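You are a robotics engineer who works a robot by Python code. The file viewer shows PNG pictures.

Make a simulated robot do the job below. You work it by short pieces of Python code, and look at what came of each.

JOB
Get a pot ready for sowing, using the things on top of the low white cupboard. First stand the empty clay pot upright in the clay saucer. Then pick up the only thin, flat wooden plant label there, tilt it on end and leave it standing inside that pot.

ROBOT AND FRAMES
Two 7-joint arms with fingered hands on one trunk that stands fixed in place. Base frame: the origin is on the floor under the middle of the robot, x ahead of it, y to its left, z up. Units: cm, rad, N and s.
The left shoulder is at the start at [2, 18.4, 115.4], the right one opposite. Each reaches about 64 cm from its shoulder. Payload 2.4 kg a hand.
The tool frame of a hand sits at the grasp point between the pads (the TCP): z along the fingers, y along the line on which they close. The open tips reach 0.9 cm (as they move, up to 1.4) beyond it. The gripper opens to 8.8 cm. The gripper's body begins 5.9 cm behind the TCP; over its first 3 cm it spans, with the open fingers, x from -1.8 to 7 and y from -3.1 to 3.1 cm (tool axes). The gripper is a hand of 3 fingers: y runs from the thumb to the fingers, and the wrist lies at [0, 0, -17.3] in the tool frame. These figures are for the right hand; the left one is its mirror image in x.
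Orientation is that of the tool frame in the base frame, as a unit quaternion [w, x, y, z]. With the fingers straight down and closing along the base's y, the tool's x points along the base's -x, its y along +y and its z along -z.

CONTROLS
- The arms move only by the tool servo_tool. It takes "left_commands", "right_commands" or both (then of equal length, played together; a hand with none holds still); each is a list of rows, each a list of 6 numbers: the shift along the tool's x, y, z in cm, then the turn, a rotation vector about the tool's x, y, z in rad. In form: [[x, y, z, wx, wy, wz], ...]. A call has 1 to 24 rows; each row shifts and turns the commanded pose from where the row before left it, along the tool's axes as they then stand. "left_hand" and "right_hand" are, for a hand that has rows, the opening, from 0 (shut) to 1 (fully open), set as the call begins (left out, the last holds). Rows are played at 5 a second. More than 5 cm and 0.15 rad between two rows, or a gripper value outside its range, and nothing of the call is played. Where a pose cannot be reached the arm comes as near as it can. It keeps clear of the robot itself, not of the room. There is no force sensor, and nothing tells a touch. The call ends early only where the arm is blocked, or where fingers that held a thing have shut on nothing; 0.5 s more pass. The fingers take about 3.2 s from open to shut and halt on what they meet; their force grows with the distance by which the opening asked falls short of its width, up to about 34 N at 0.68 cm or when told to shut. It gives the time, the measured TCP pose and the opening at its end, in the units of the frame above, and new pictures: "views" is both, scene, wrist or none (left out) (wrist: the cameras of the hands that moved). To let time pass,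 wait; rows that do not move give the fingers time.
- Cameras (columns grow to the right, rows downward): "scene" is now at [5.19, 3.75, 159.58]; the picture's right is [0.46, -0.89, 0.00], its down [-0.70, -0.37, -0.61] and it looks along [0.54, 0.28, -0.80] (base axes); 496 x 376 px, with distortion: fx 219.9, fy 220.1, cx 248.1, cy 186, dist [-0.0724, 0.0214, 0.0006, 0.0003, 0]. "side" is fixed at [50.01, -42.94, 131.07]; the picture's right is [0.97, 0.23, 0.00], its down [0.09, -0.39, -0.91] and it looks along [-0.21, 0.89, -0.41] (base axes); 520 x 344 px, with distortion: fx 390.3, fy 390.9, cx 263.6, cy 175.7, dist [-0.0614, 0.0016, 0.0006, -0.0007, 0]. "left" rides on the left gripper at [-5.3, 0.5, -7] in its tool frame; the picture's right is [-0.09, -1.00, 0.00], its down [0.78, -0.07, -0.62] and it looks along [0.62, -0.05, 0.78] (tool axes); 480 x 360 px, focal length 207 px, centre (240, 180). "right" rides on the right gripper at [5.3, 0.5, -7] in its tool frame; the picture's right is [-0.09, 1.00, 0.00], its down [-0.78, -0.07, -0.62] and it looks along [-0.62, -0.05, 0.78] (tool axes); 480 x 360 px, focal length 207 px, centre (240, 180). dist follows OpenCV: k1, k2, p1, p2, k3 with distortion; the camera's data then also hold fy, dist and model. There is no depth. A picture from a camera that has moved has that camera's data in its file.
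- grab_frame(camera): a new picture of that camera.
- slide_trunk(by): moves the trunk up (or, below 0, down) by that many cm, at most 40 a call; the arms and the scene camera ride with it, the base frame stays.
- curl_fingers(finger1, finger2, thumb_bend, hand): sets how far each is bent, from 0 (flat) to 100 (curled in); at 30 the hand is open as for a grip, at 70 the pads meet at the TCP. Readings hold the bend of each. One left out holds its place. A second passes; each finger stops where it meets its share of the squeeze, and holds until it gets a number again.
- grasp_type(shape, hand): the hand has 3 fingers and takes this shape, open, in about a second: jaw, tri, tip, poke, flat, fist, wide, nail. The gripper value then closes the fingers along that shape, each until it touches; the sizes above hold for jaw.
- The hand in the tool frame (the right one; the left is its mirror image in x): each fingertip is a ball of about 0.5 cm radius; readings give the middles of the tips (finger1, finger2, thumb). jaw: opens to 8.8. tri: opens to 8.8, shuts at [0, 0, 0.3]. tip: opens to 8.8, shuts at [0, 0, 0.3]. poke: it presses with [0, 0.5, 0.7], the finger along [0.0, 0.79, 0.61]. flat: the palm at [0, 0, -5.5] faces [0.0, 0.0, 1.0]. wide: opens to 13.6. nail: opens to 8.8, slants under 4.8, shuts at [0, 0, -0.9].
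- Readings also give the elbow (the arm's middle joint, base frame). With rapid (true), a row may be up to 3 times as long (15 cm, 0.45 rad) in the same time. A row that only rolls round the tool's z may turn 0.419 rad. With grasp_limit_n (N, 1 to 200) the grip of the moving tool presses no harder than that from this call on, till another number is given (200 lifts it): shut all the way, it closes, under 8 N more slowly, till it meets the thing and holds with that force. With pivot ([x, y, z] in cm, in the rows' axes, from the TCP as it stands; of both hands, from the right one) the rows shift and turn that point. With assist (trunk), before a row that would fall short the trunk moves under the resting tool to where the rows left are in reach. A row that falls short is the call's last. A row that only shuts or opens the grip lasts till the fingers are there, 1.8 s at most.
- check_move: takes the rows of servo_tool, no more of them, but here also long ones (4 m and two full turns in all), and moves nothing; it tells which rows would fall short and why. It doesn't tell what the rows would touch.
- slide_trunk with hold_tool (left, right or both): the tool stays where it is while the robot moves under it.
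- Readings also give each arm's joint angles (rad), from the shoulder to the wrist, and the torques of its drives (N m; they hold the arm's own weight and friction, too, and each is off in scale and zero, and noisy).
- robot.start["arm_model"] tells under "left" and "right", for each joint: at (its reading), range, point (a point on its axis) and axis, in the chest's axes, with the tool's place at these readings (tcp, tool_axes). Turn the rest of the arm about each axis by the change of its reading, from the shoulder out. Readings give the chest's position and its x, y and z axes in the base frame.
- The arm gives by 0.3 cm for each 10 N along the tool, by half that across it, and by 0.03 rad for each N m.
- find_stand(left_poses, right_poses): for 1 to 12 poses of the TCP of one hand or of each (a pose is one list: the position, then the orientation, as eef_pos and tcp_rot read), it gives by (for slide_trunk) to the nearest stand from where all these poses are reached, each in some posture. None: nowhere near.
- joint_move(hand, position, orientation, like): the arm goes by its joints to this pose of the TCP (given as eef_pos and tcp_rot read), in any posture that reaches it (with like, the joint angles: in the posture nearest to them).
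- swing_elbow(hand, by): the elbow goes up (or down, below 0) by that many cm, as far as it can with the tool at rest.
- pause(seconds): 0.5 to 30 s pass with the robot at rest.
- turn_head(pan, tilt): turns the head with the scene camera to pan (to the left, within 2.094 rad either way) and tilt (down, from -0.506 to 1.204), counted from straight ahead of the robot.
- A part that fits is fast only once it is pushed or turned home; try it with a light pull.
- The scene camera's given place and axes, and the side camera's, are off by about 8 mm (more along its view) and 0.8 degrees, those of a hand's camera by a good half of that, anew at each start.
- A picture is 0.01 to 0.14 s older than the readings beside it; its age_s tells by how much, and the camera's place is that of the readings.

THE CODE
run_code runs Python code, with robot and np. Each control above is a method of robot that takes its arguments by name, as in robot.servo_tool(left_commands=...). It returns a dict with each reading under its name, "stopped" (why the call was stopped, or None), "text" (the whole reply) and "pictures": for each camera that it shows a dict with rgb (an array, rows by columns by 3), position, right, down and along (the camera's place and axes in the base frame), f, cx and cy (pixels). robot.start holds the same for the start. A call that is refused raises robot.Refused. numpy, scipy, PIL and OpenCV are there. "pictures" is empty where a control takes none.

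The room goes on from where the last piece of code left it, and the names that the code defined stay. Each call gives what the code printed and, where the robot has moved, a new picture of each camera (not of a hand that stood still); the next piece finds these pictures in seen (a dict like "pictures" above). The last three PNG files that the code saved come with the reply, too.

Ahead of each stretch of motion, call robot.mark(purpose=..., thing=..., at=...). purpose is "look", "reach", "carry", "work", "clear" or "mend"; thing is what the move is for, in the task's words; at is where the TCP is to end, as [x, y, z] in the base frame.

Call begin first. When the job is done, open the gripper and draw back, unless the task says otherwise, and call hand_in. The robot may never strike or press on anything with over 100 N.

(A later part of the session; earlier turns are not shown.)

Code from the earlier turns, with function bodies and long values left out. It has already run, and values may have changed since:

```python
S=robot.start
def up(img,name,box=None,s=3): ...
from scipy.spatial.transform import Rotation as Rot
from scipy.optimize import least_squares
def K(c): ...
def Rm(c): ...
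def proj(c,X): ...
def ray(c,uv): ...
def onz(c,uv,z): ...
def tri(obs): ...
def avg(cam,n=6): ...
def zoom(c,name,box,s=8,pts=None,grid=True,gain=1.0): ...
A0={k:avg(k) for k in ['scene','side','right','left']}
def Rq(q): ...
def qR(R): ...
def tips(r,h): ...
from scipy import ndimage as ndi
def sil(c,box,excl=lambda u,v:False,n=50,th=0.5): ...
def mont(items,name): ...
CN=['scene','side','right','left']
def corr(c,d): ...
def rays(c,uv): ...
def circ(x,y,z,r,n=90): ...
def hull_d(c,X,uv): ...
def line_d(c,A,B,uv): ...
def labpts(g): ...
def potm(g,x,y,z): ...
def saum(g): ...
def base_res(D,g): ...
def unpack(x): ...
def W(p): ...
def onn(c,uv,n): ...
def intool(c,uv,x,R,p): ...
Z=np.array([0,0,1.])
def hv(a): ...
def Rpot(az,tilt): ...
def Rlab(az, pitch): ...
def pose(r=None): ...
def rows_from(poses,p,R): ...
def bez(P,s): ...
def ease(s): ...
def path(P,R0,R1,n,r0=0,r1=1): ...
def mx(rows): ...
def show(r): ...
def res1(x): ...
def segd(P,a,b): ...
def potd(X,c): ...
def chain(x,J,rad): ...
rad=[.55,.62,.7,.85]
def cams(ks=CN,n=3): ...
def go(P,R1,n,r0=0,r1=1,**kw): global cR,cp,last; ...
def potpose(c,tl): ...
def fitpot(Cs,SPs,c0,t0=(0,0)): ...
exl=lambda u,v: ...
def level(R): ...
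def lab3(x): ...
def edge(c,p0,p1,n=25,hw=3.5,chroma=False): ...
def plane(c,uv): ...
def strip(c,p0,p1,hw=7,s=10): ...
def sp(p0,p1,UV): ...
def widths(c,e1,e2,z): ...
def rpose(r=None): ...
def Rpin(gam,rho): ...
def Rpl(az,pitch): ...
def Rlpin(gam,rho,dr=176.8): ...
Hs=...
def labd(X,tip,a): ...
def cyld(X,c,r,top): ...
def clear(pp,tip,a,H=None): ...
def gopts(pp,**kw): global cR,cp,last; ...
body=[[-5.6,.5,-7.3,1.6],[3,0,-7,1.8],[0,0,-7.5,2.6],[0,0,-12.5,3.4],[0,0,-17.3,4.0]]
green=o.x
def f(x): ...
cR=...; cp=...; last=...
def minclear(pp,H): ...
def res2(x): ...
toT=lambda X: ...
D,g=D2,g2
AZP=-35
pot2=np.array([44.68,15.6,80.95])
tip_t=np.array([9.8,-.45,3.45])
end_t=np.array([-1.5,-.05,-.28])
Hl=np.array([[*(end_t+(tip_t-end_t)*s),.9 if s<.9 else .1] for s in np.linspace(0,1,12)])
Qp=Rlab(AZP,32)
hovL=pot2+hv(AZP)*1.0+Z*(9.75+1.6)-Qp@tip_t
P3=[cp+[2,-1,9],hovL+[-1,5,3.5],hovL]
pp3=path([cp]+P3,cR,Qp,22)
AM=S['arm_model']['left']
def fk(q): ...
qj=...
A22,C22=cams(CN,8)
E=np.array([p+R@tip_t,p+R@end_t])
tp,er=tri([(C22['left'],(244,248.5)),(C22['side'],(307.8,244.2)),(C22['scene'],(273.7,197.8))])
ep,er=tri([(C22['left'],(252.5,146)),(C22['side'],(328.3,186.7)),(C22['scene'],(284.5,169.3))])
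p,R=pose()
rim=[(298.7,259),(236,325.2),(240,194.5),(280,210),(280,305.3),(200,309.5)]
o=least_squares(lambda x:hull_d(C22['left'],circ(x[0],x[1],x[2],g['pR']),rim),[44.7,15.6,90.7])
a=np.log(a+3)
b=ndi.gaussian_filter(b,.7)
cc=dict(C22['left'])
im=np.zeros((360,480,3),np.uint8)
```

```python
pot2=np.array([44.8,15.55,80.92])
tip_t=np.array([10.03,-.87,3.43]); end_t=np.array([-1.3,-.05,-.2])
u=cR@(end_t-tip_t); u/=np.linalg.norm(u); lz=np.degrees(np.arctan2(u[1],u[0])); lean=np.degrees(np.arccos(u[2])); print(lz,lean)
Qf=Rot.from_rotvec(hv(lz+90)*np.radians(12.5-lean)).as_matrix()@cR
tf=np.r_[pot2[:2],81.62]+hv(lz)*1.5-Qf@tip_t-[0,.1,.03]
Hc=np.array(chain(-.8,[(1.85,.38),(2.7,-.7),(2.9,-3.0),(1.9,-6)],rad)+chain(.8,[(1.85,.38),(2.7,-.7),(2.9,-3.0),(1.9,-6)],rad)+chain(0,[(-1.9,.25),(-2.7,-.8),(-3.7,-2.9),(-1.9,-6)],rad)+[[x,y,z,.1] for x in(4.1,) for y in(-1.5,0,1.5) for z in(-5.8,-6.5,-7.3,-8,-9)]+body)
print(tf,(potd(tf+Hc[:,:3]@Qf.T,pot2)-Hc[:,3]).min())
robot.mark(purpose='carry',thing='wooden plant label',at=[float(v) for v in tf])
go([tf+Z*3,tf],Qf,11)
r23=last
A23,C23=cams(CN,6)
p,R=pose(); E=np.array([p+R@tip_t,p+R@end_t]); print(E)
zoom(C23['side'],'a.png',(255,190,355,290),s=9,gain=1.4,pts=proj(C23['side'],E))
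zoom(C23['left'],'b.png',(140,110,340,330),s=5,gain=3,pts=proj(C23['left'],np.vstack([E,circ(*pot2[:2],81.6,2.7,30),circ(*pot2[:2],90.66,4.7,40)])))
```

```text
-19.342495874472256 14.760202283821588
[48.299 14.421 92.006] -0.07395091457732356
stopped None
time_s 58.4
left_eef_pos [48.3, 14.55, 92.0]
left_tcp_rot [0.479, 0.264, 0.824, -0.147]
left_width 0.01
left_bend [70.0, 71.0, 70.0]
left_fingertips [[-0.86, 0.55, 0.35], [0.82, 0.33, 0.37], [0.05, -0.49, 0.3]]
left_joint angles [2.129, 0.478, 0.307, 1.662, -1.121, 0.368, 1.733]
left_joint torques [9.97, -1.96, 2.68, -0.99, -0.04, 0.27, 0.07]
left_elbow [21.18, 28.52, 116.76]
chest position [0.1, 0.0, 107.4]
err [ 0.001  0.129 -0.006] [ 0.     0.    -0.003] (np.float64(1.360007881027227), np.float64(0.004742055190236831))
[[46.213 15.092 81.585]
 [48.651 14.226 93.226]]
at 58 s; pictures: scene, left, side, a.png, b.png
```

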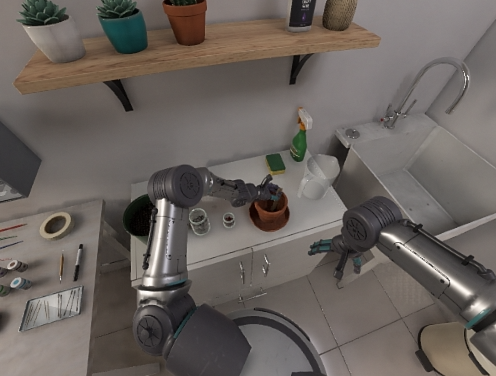

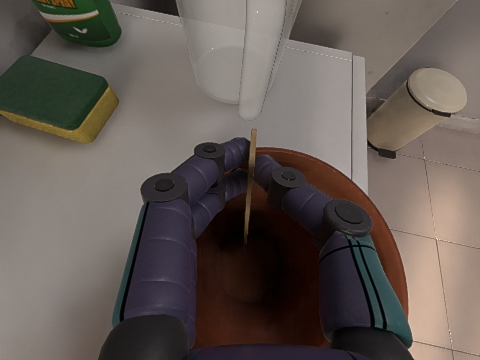

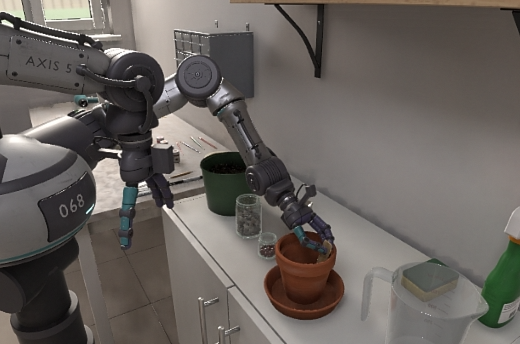

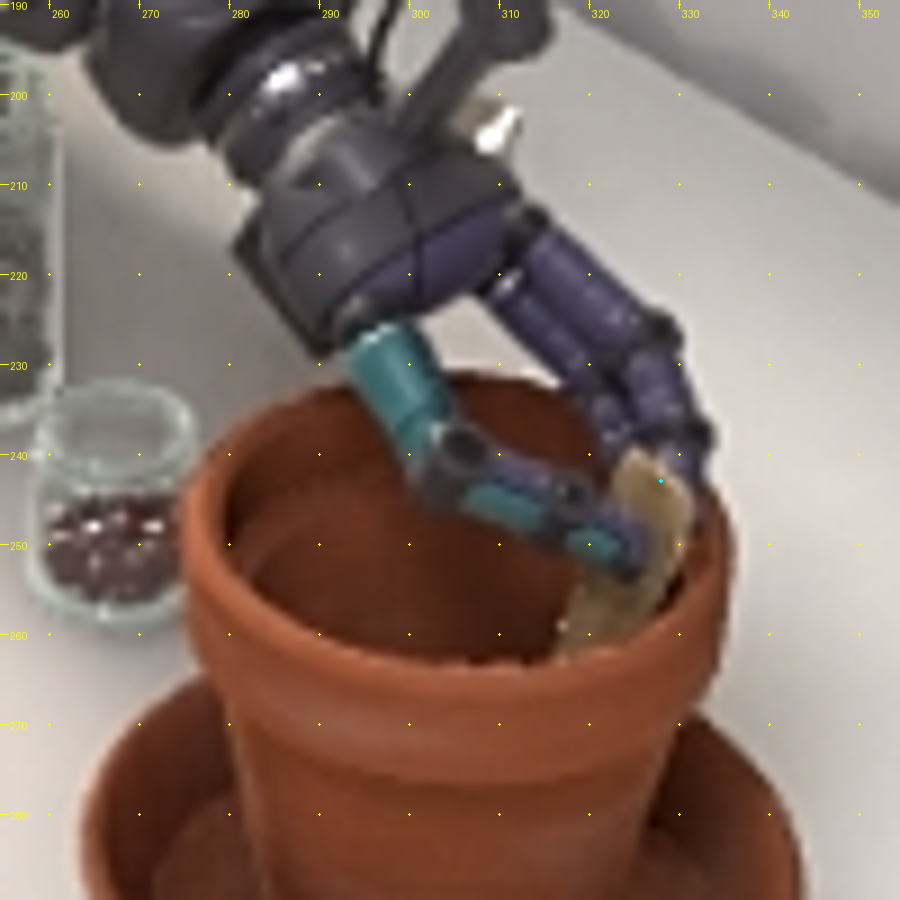

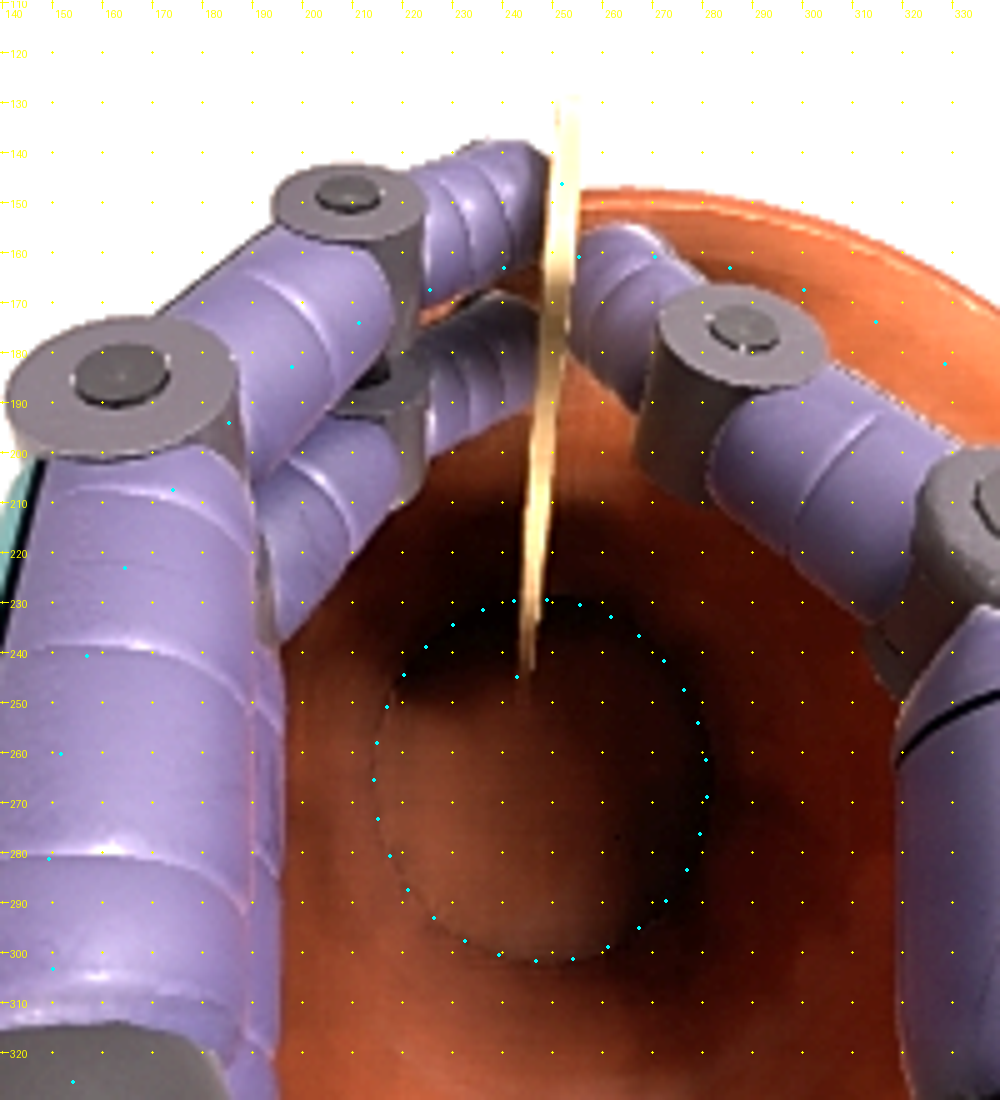

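```python
p,R=pose(); dd=potd(p+Hc[:,:3]@R.T,pot2)-Hc[:,3]; i=np.argsort(dd)[:4]; print(Hc[i],dd[i],'fingers',dd[:54].min())
outv=-R[:,2]*5+Z*3.5
if dd[:54].min()>.1:
    robot.mark(purpose='clear',thing='wooden plant label',at=[float(v) for v in cp+outv*1.9])
    gopts([(cp,cR)]*5,left_hand=0.28)
A24,C24=cams(CN,5)
zoom(C24['side'],'a.png',(255,190,355,290),s=9,gain=1.4)
zoom(C24['left'],'b.png',(140,90,340,330),s=4,gain=3)
```

```text
[[ 0.8    1.85   0.38   0.55 ]
 [ 0.8    2.02   0.164  0.564]
 [ 0.8    2.19  -0.052  0.578]
 [ 0.8    2.36  -0.268  0.592]] [-0.09  -0.003  0.079  0.156] fingers -0.09002987094792941
at 58 s; pictures: a.png, b.png
```

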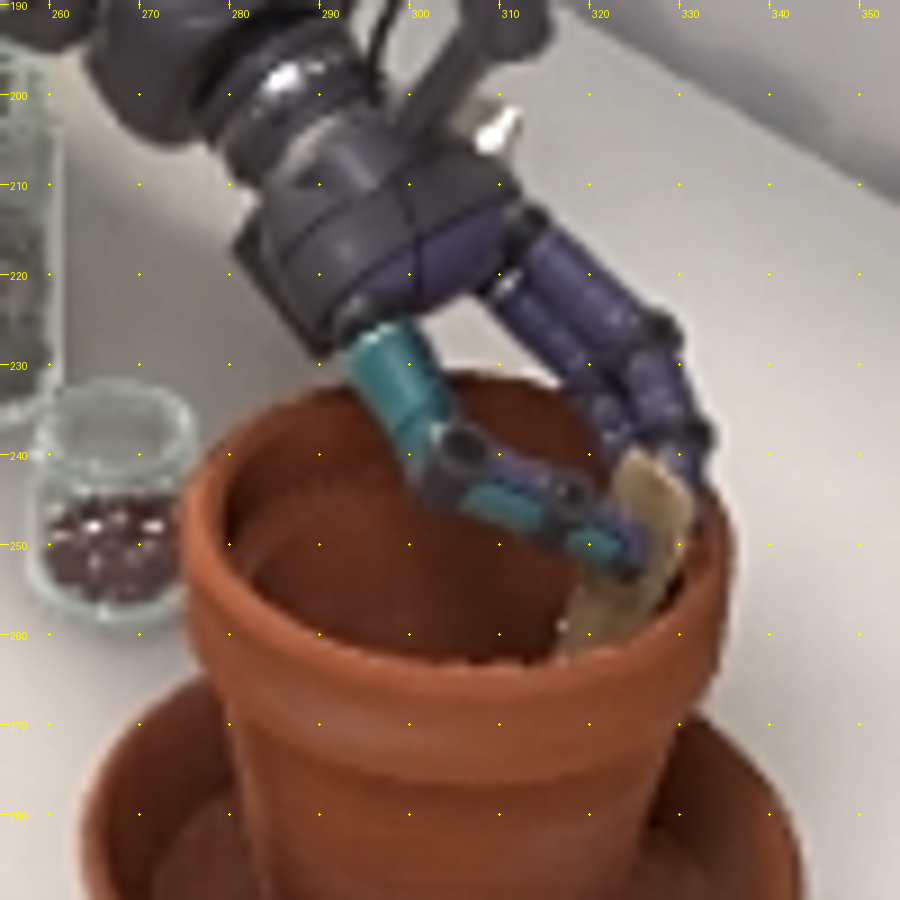

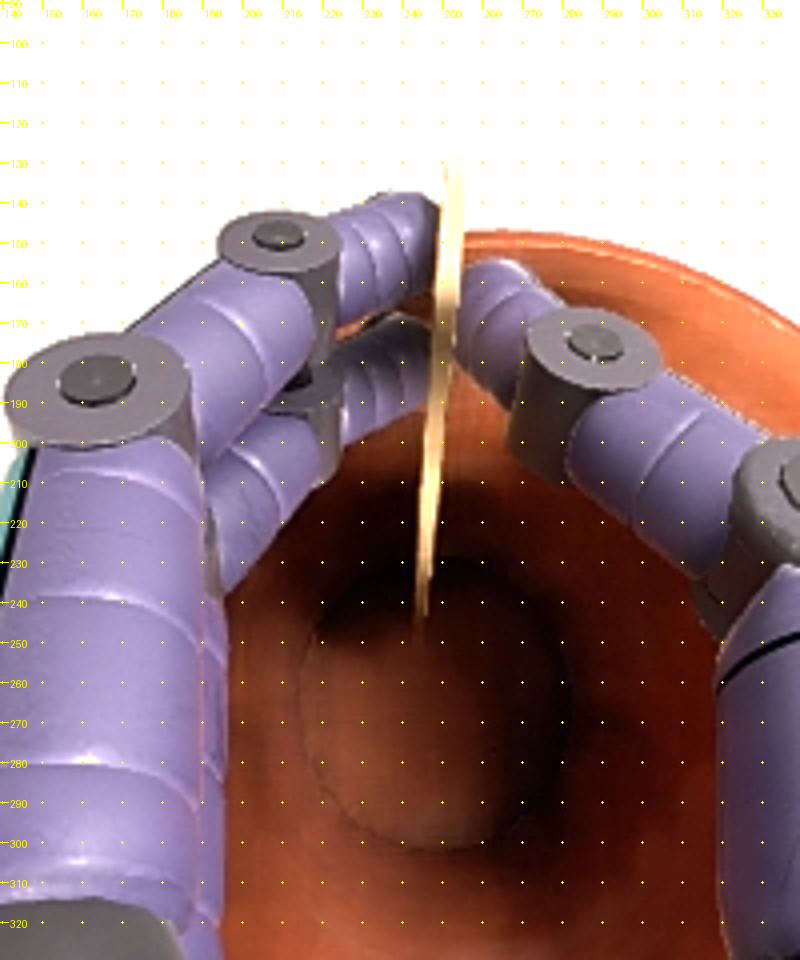

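```python
robot.mark(purpose='clear',thing='wooden plant label',at=[float(v) for v in cp+outv*1.9])
gopts([(cp,cR)]*5,left_hand=0.17)
A24,C24=cams(CN,5)
zoom(C24['side'],'a.png',(255,190,355,290),s=9,gain=1.4)
zoom(C24['left'],'b.png',(140,90,340,330),s=4,gain=2.5)
```

```text
stopped None
time_s 60.6
left_eef_pos [48.31, 14.55, 92.03]
left_tcp_rot [0.478, 0.265, 0.824, -0.147]
left_width 1.27
left_bend [63.0, 63.0, 64.0]
left_fingertips [[-0.91, 1.29, 0.49], [0.79, 1.29, 0.4], [-0.05, -1.25, 0.28]]
left_joint angles [2.131, 0.478, 0.307, 1.662, -1.122, 0.368, 1.733]
left_joint torques [10.1, -1.69, 2.54, -0.9, 0.01, 0.33, 0.02]
left_elbow [21.18, 28.52, 116.76]
chest position [0.1, 0.0, 107.4]
err [0.011 0.129 0.024] [ 0.002  0.002 -0.005] (np.float64(0.0), np.float64(0.0))
at 61 s; pictures: scene, left, side, a.png, b.png
```

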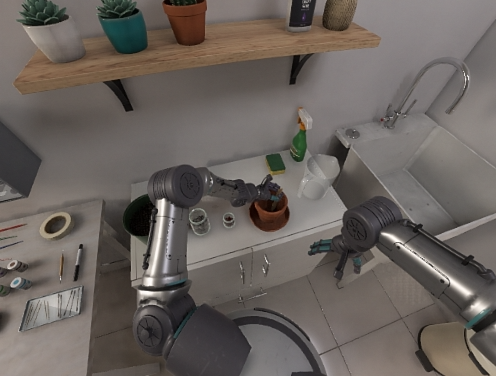

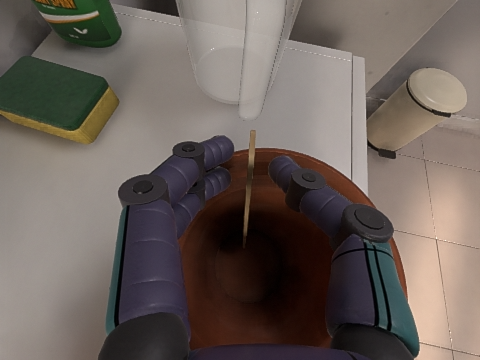

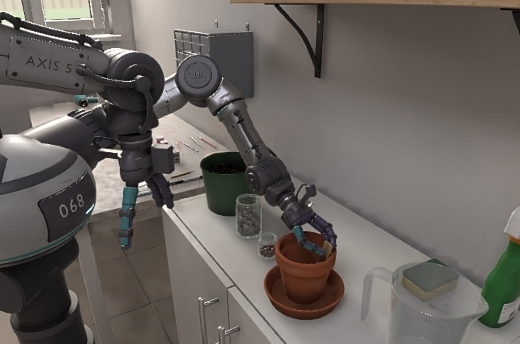

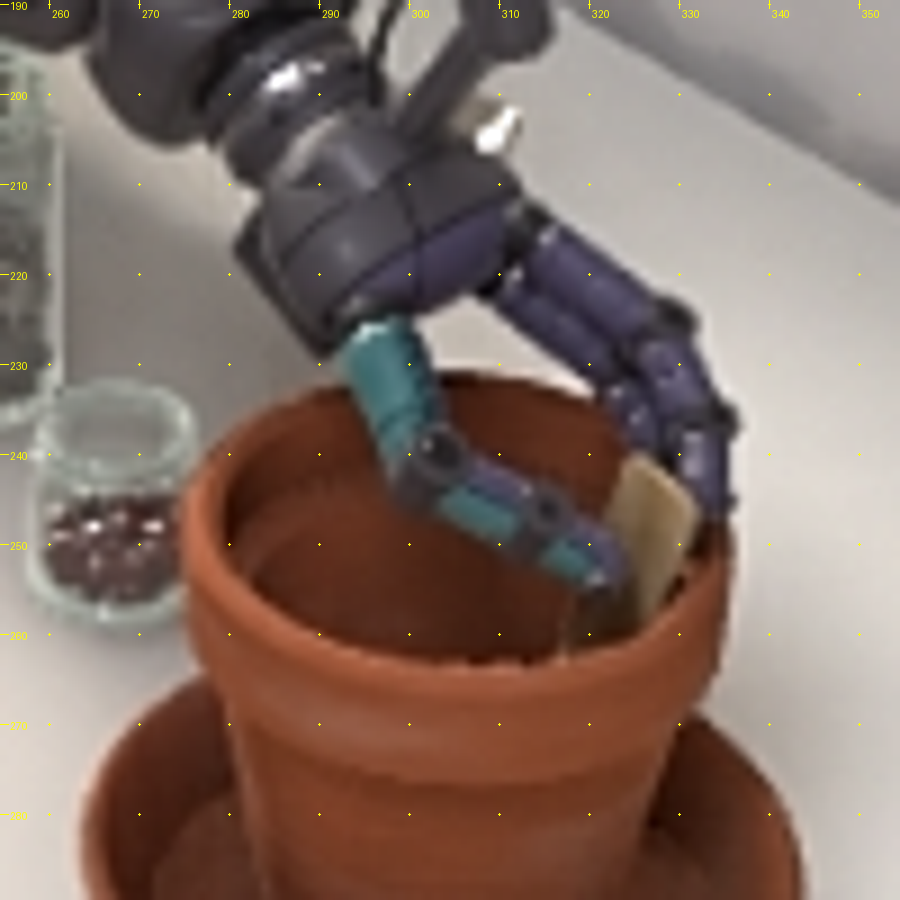

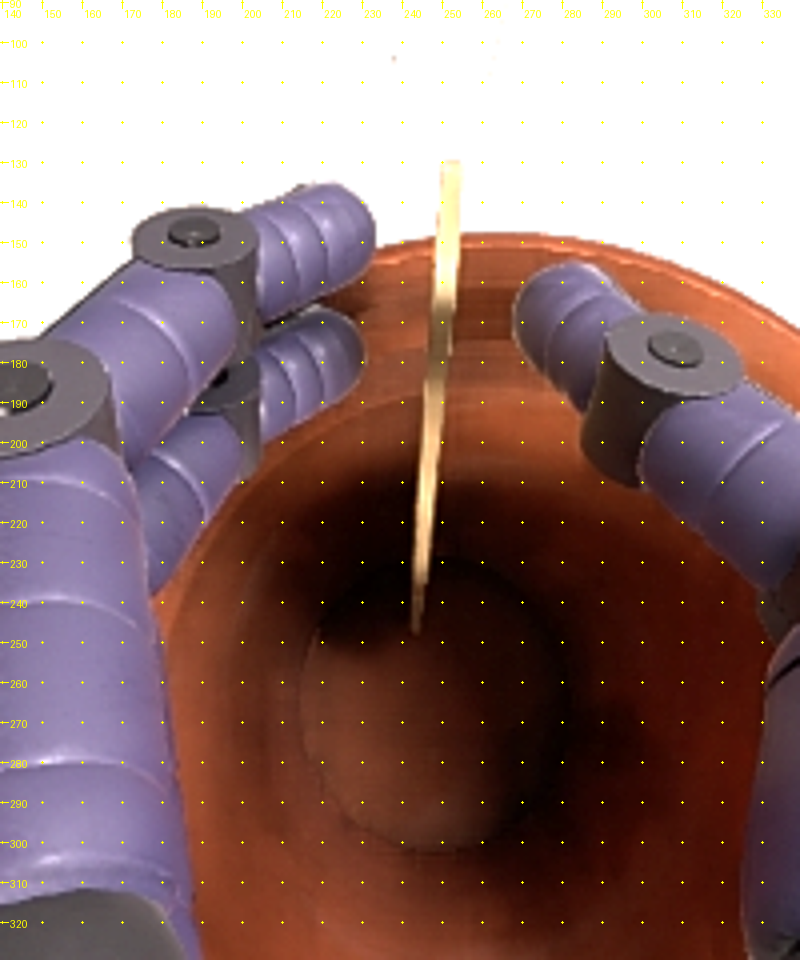

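```python
ov=outv/np.linalg.norm(outv)
gopts([(cp+ov*s,cR) for s in (.9,2.2,3.9,5.9,8,10,11.7,12.9,13.6,14)],left_hand=1.0)
A25,C25=cams(CN,6)
zoom(C25['side'],'a.png',(190,140,390,330),s=5,gain=1.4,grid=False)
zoom(C25['scene'],'b.png',(115,115,345,265),s=5,gain=1.4,grid=False)
zoom(C25['left'],'c.png',(160,110,340,300),s=5,gain=2.5)
```

```text
stopped None
time_s 62.9
left_eef_pos [41.54, 19.13, 103.42]
left_tcp_rot [0.478, 0.265, 0.824, -0.148]
left_width 8.79
left_bend [30.0, 29.0, 30.0]
left_fingertips [[-0.78, 4.87, 0.37], [0.92, 4.82, 0.48], [-0.06, -4.95, 0.23]]
left_joint angles [2.618, 1.045, 0.464, 2.012, -1.328, -0.234, 1.696]
left_joint torques [6.07, -5.06, 3.8, -0.62, 0.03, 0.28, -0.02]
left_elbow [10.8, 38.38, 117.76]
chest position [0.08, 0.0, 107.4]
err [-0.019  0.02   0.075] [ 0.     0.002 -0.006] (np.float64(2.1000000000000005), np.float64(0.0))
at 63 s; pictures: scene, left, side, a.png, b.png, c.png
```

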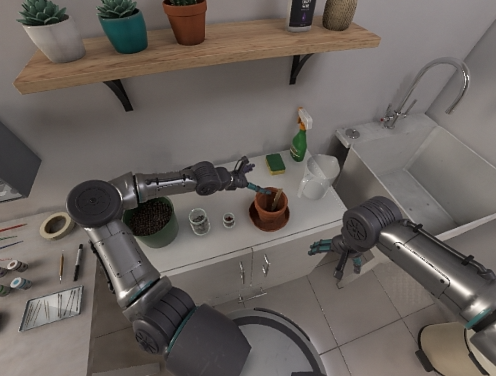

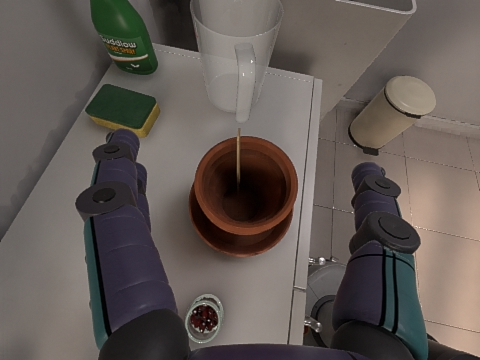

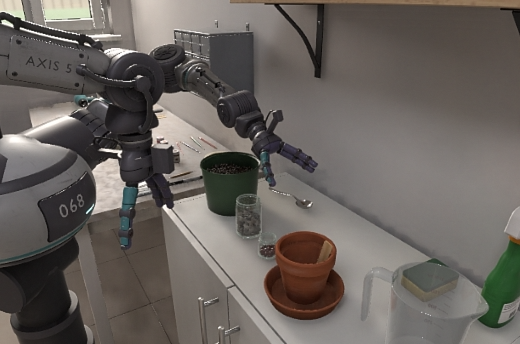

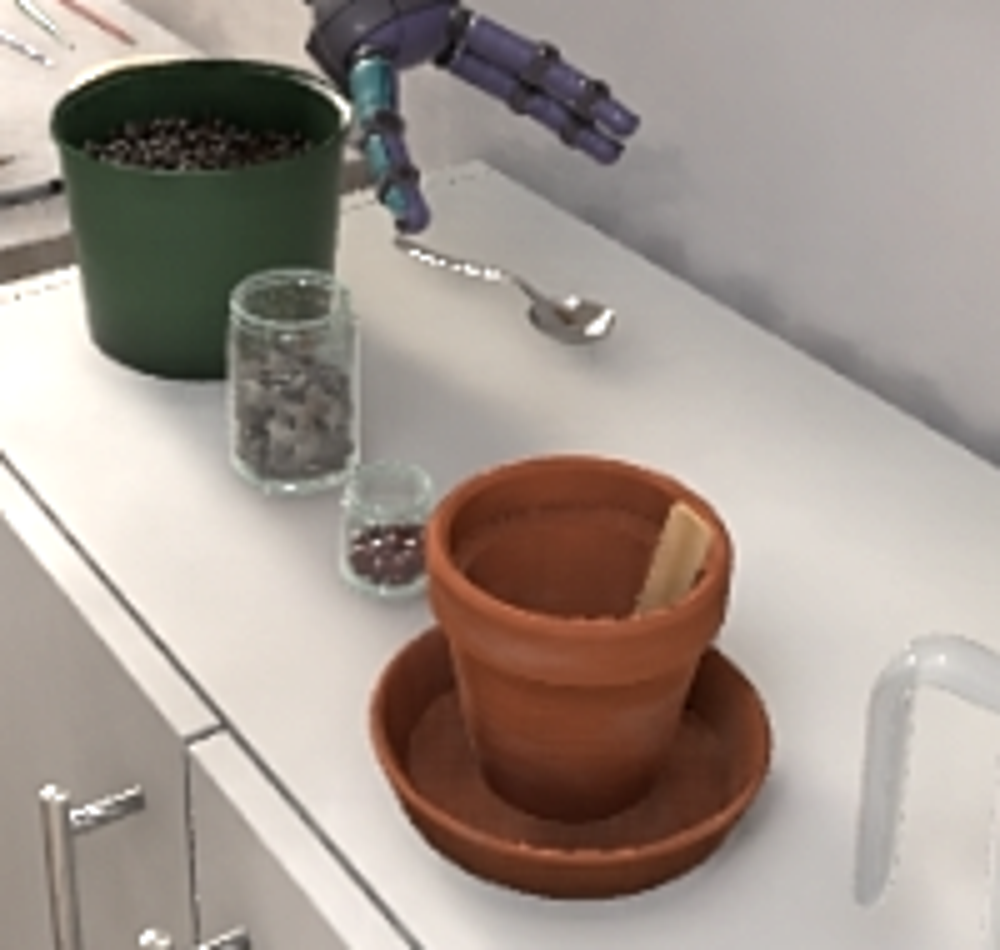

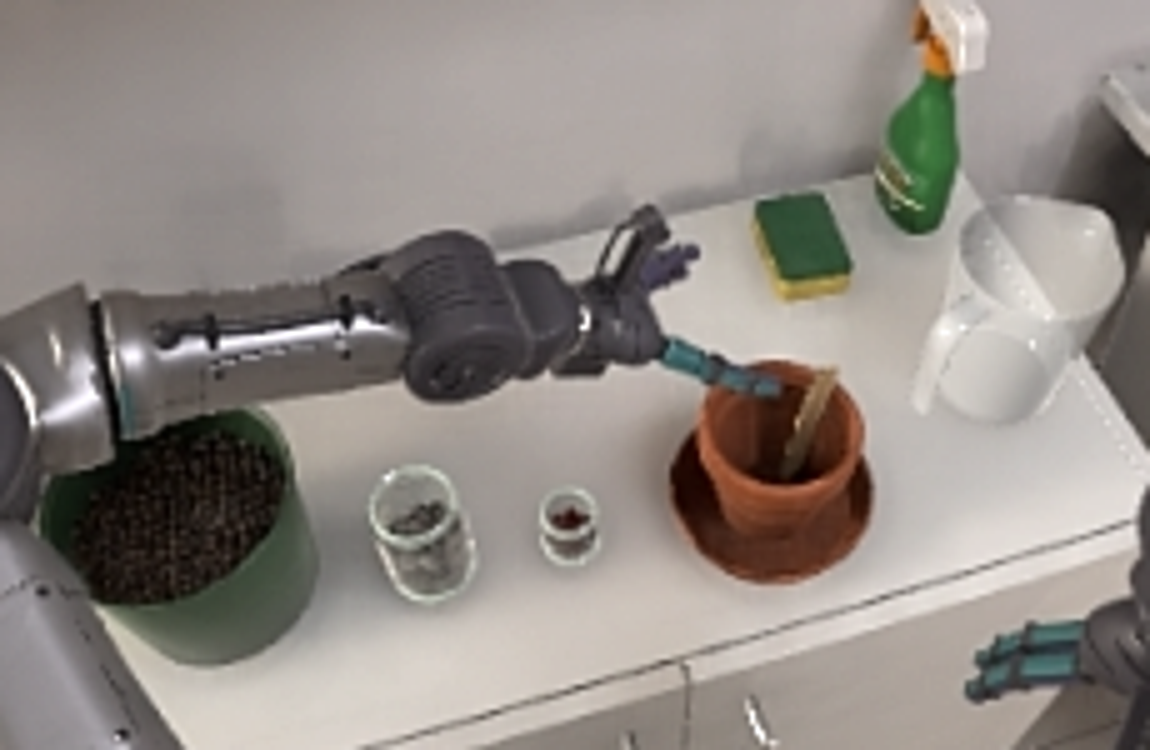

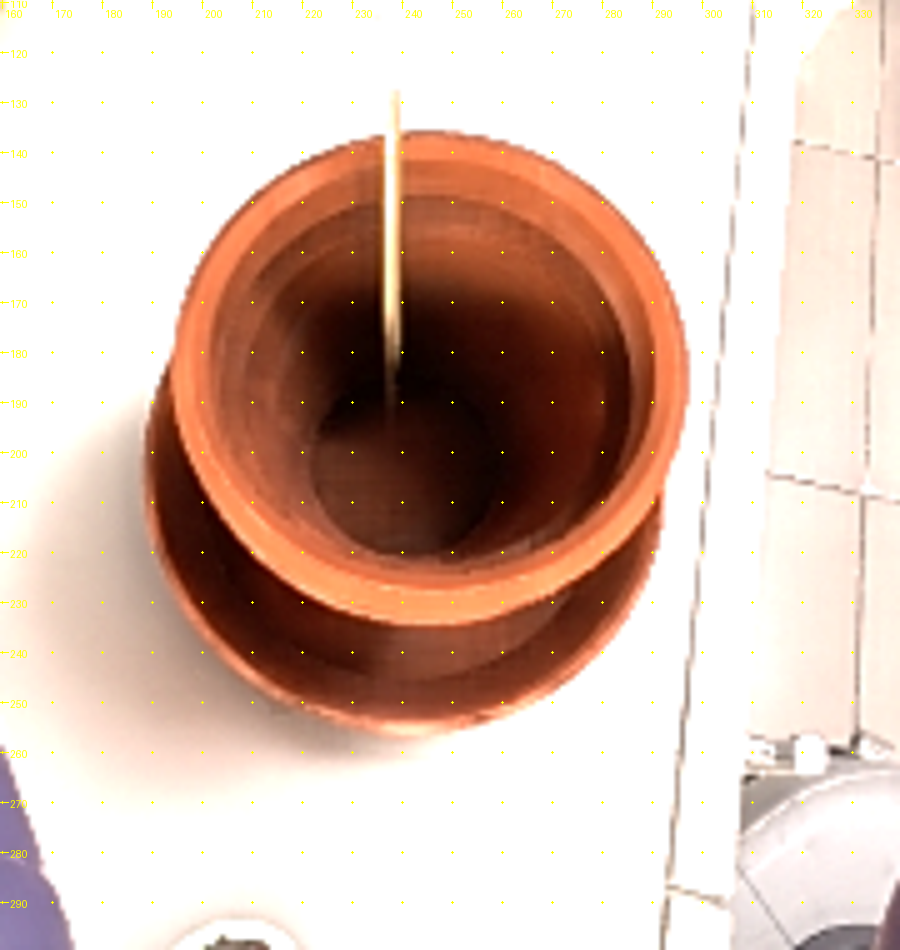

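```python
last=robot.pause(seconds=2)
A26,C26=cams(CN,5)
mont([(A24['side'],(300,228,345,272),9),(A25['side'],(300,228,345,272),9),(A26['side'],(300,228,345,272),9)],'a.png')
mont([(A0['side'],(190,140,520,344),2),(A26['side'],(190,140,520,344),2)],'b.png')
mont([(A25['left'],(210,120,270,220),7),(A26['left'],(210,120,270,220),7)],'c.png')
top=tri([(C26['side'],(328.7,242.7)),(C26['left'],(238.5,134))])[0]; bot=onz(C26['left'],(237.5,194),81.6)
print(top,bot,np.degrees(np.arccos((top-bot)[2]/np.linalg.norm(top-bot))))
```

```text
[48.709 14.238 93.243] [46.102 15.21  81.6  ] 13.436531412695786
at 65 s; pictures: scene, side, a.png, b.png, c.png
```

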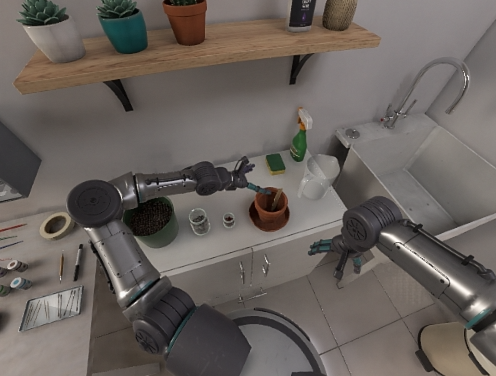

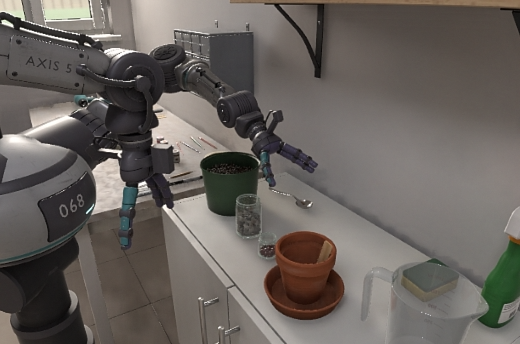

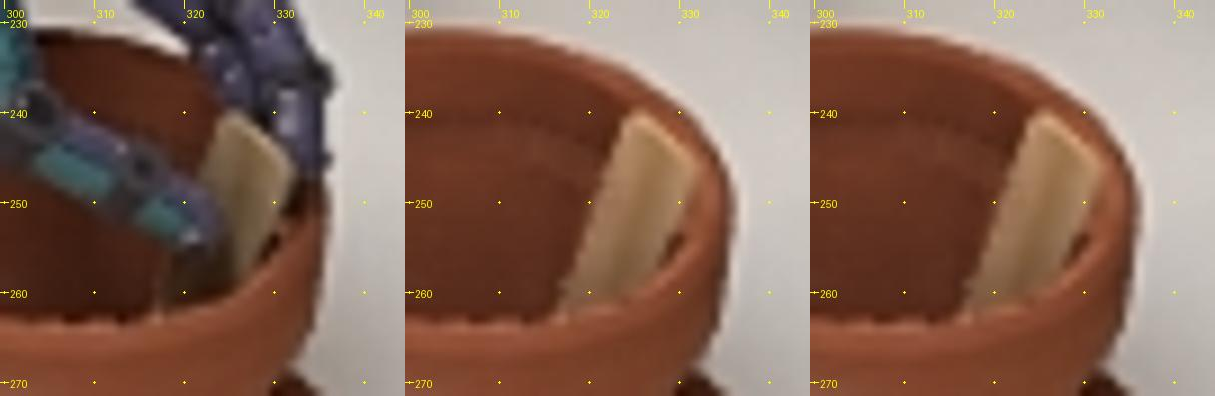

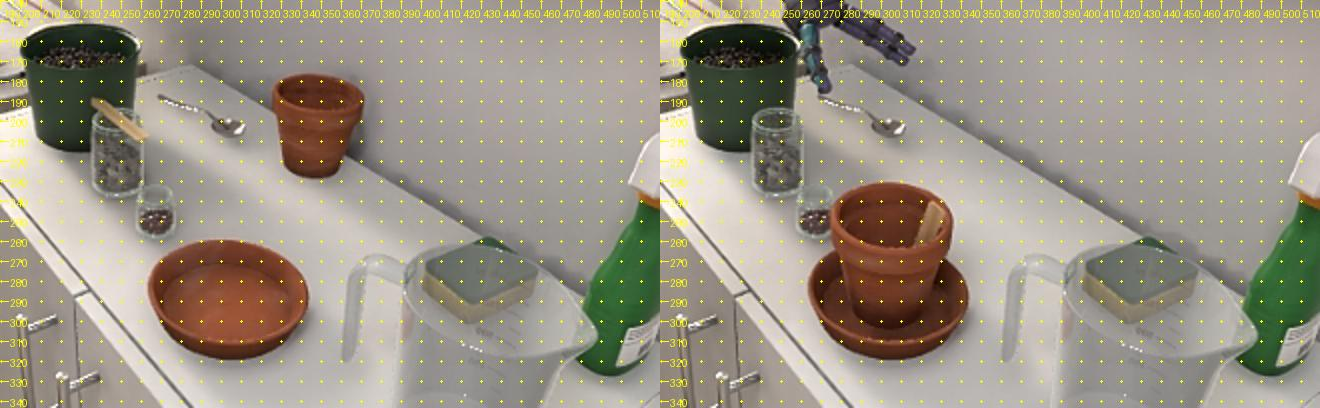

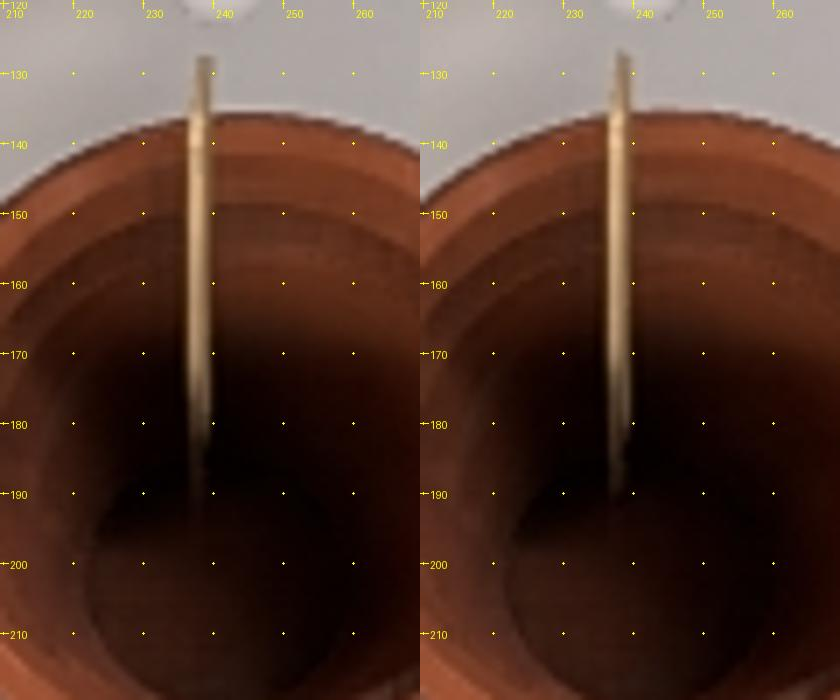

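Request:
hand_in()

```text
Handed in.
```

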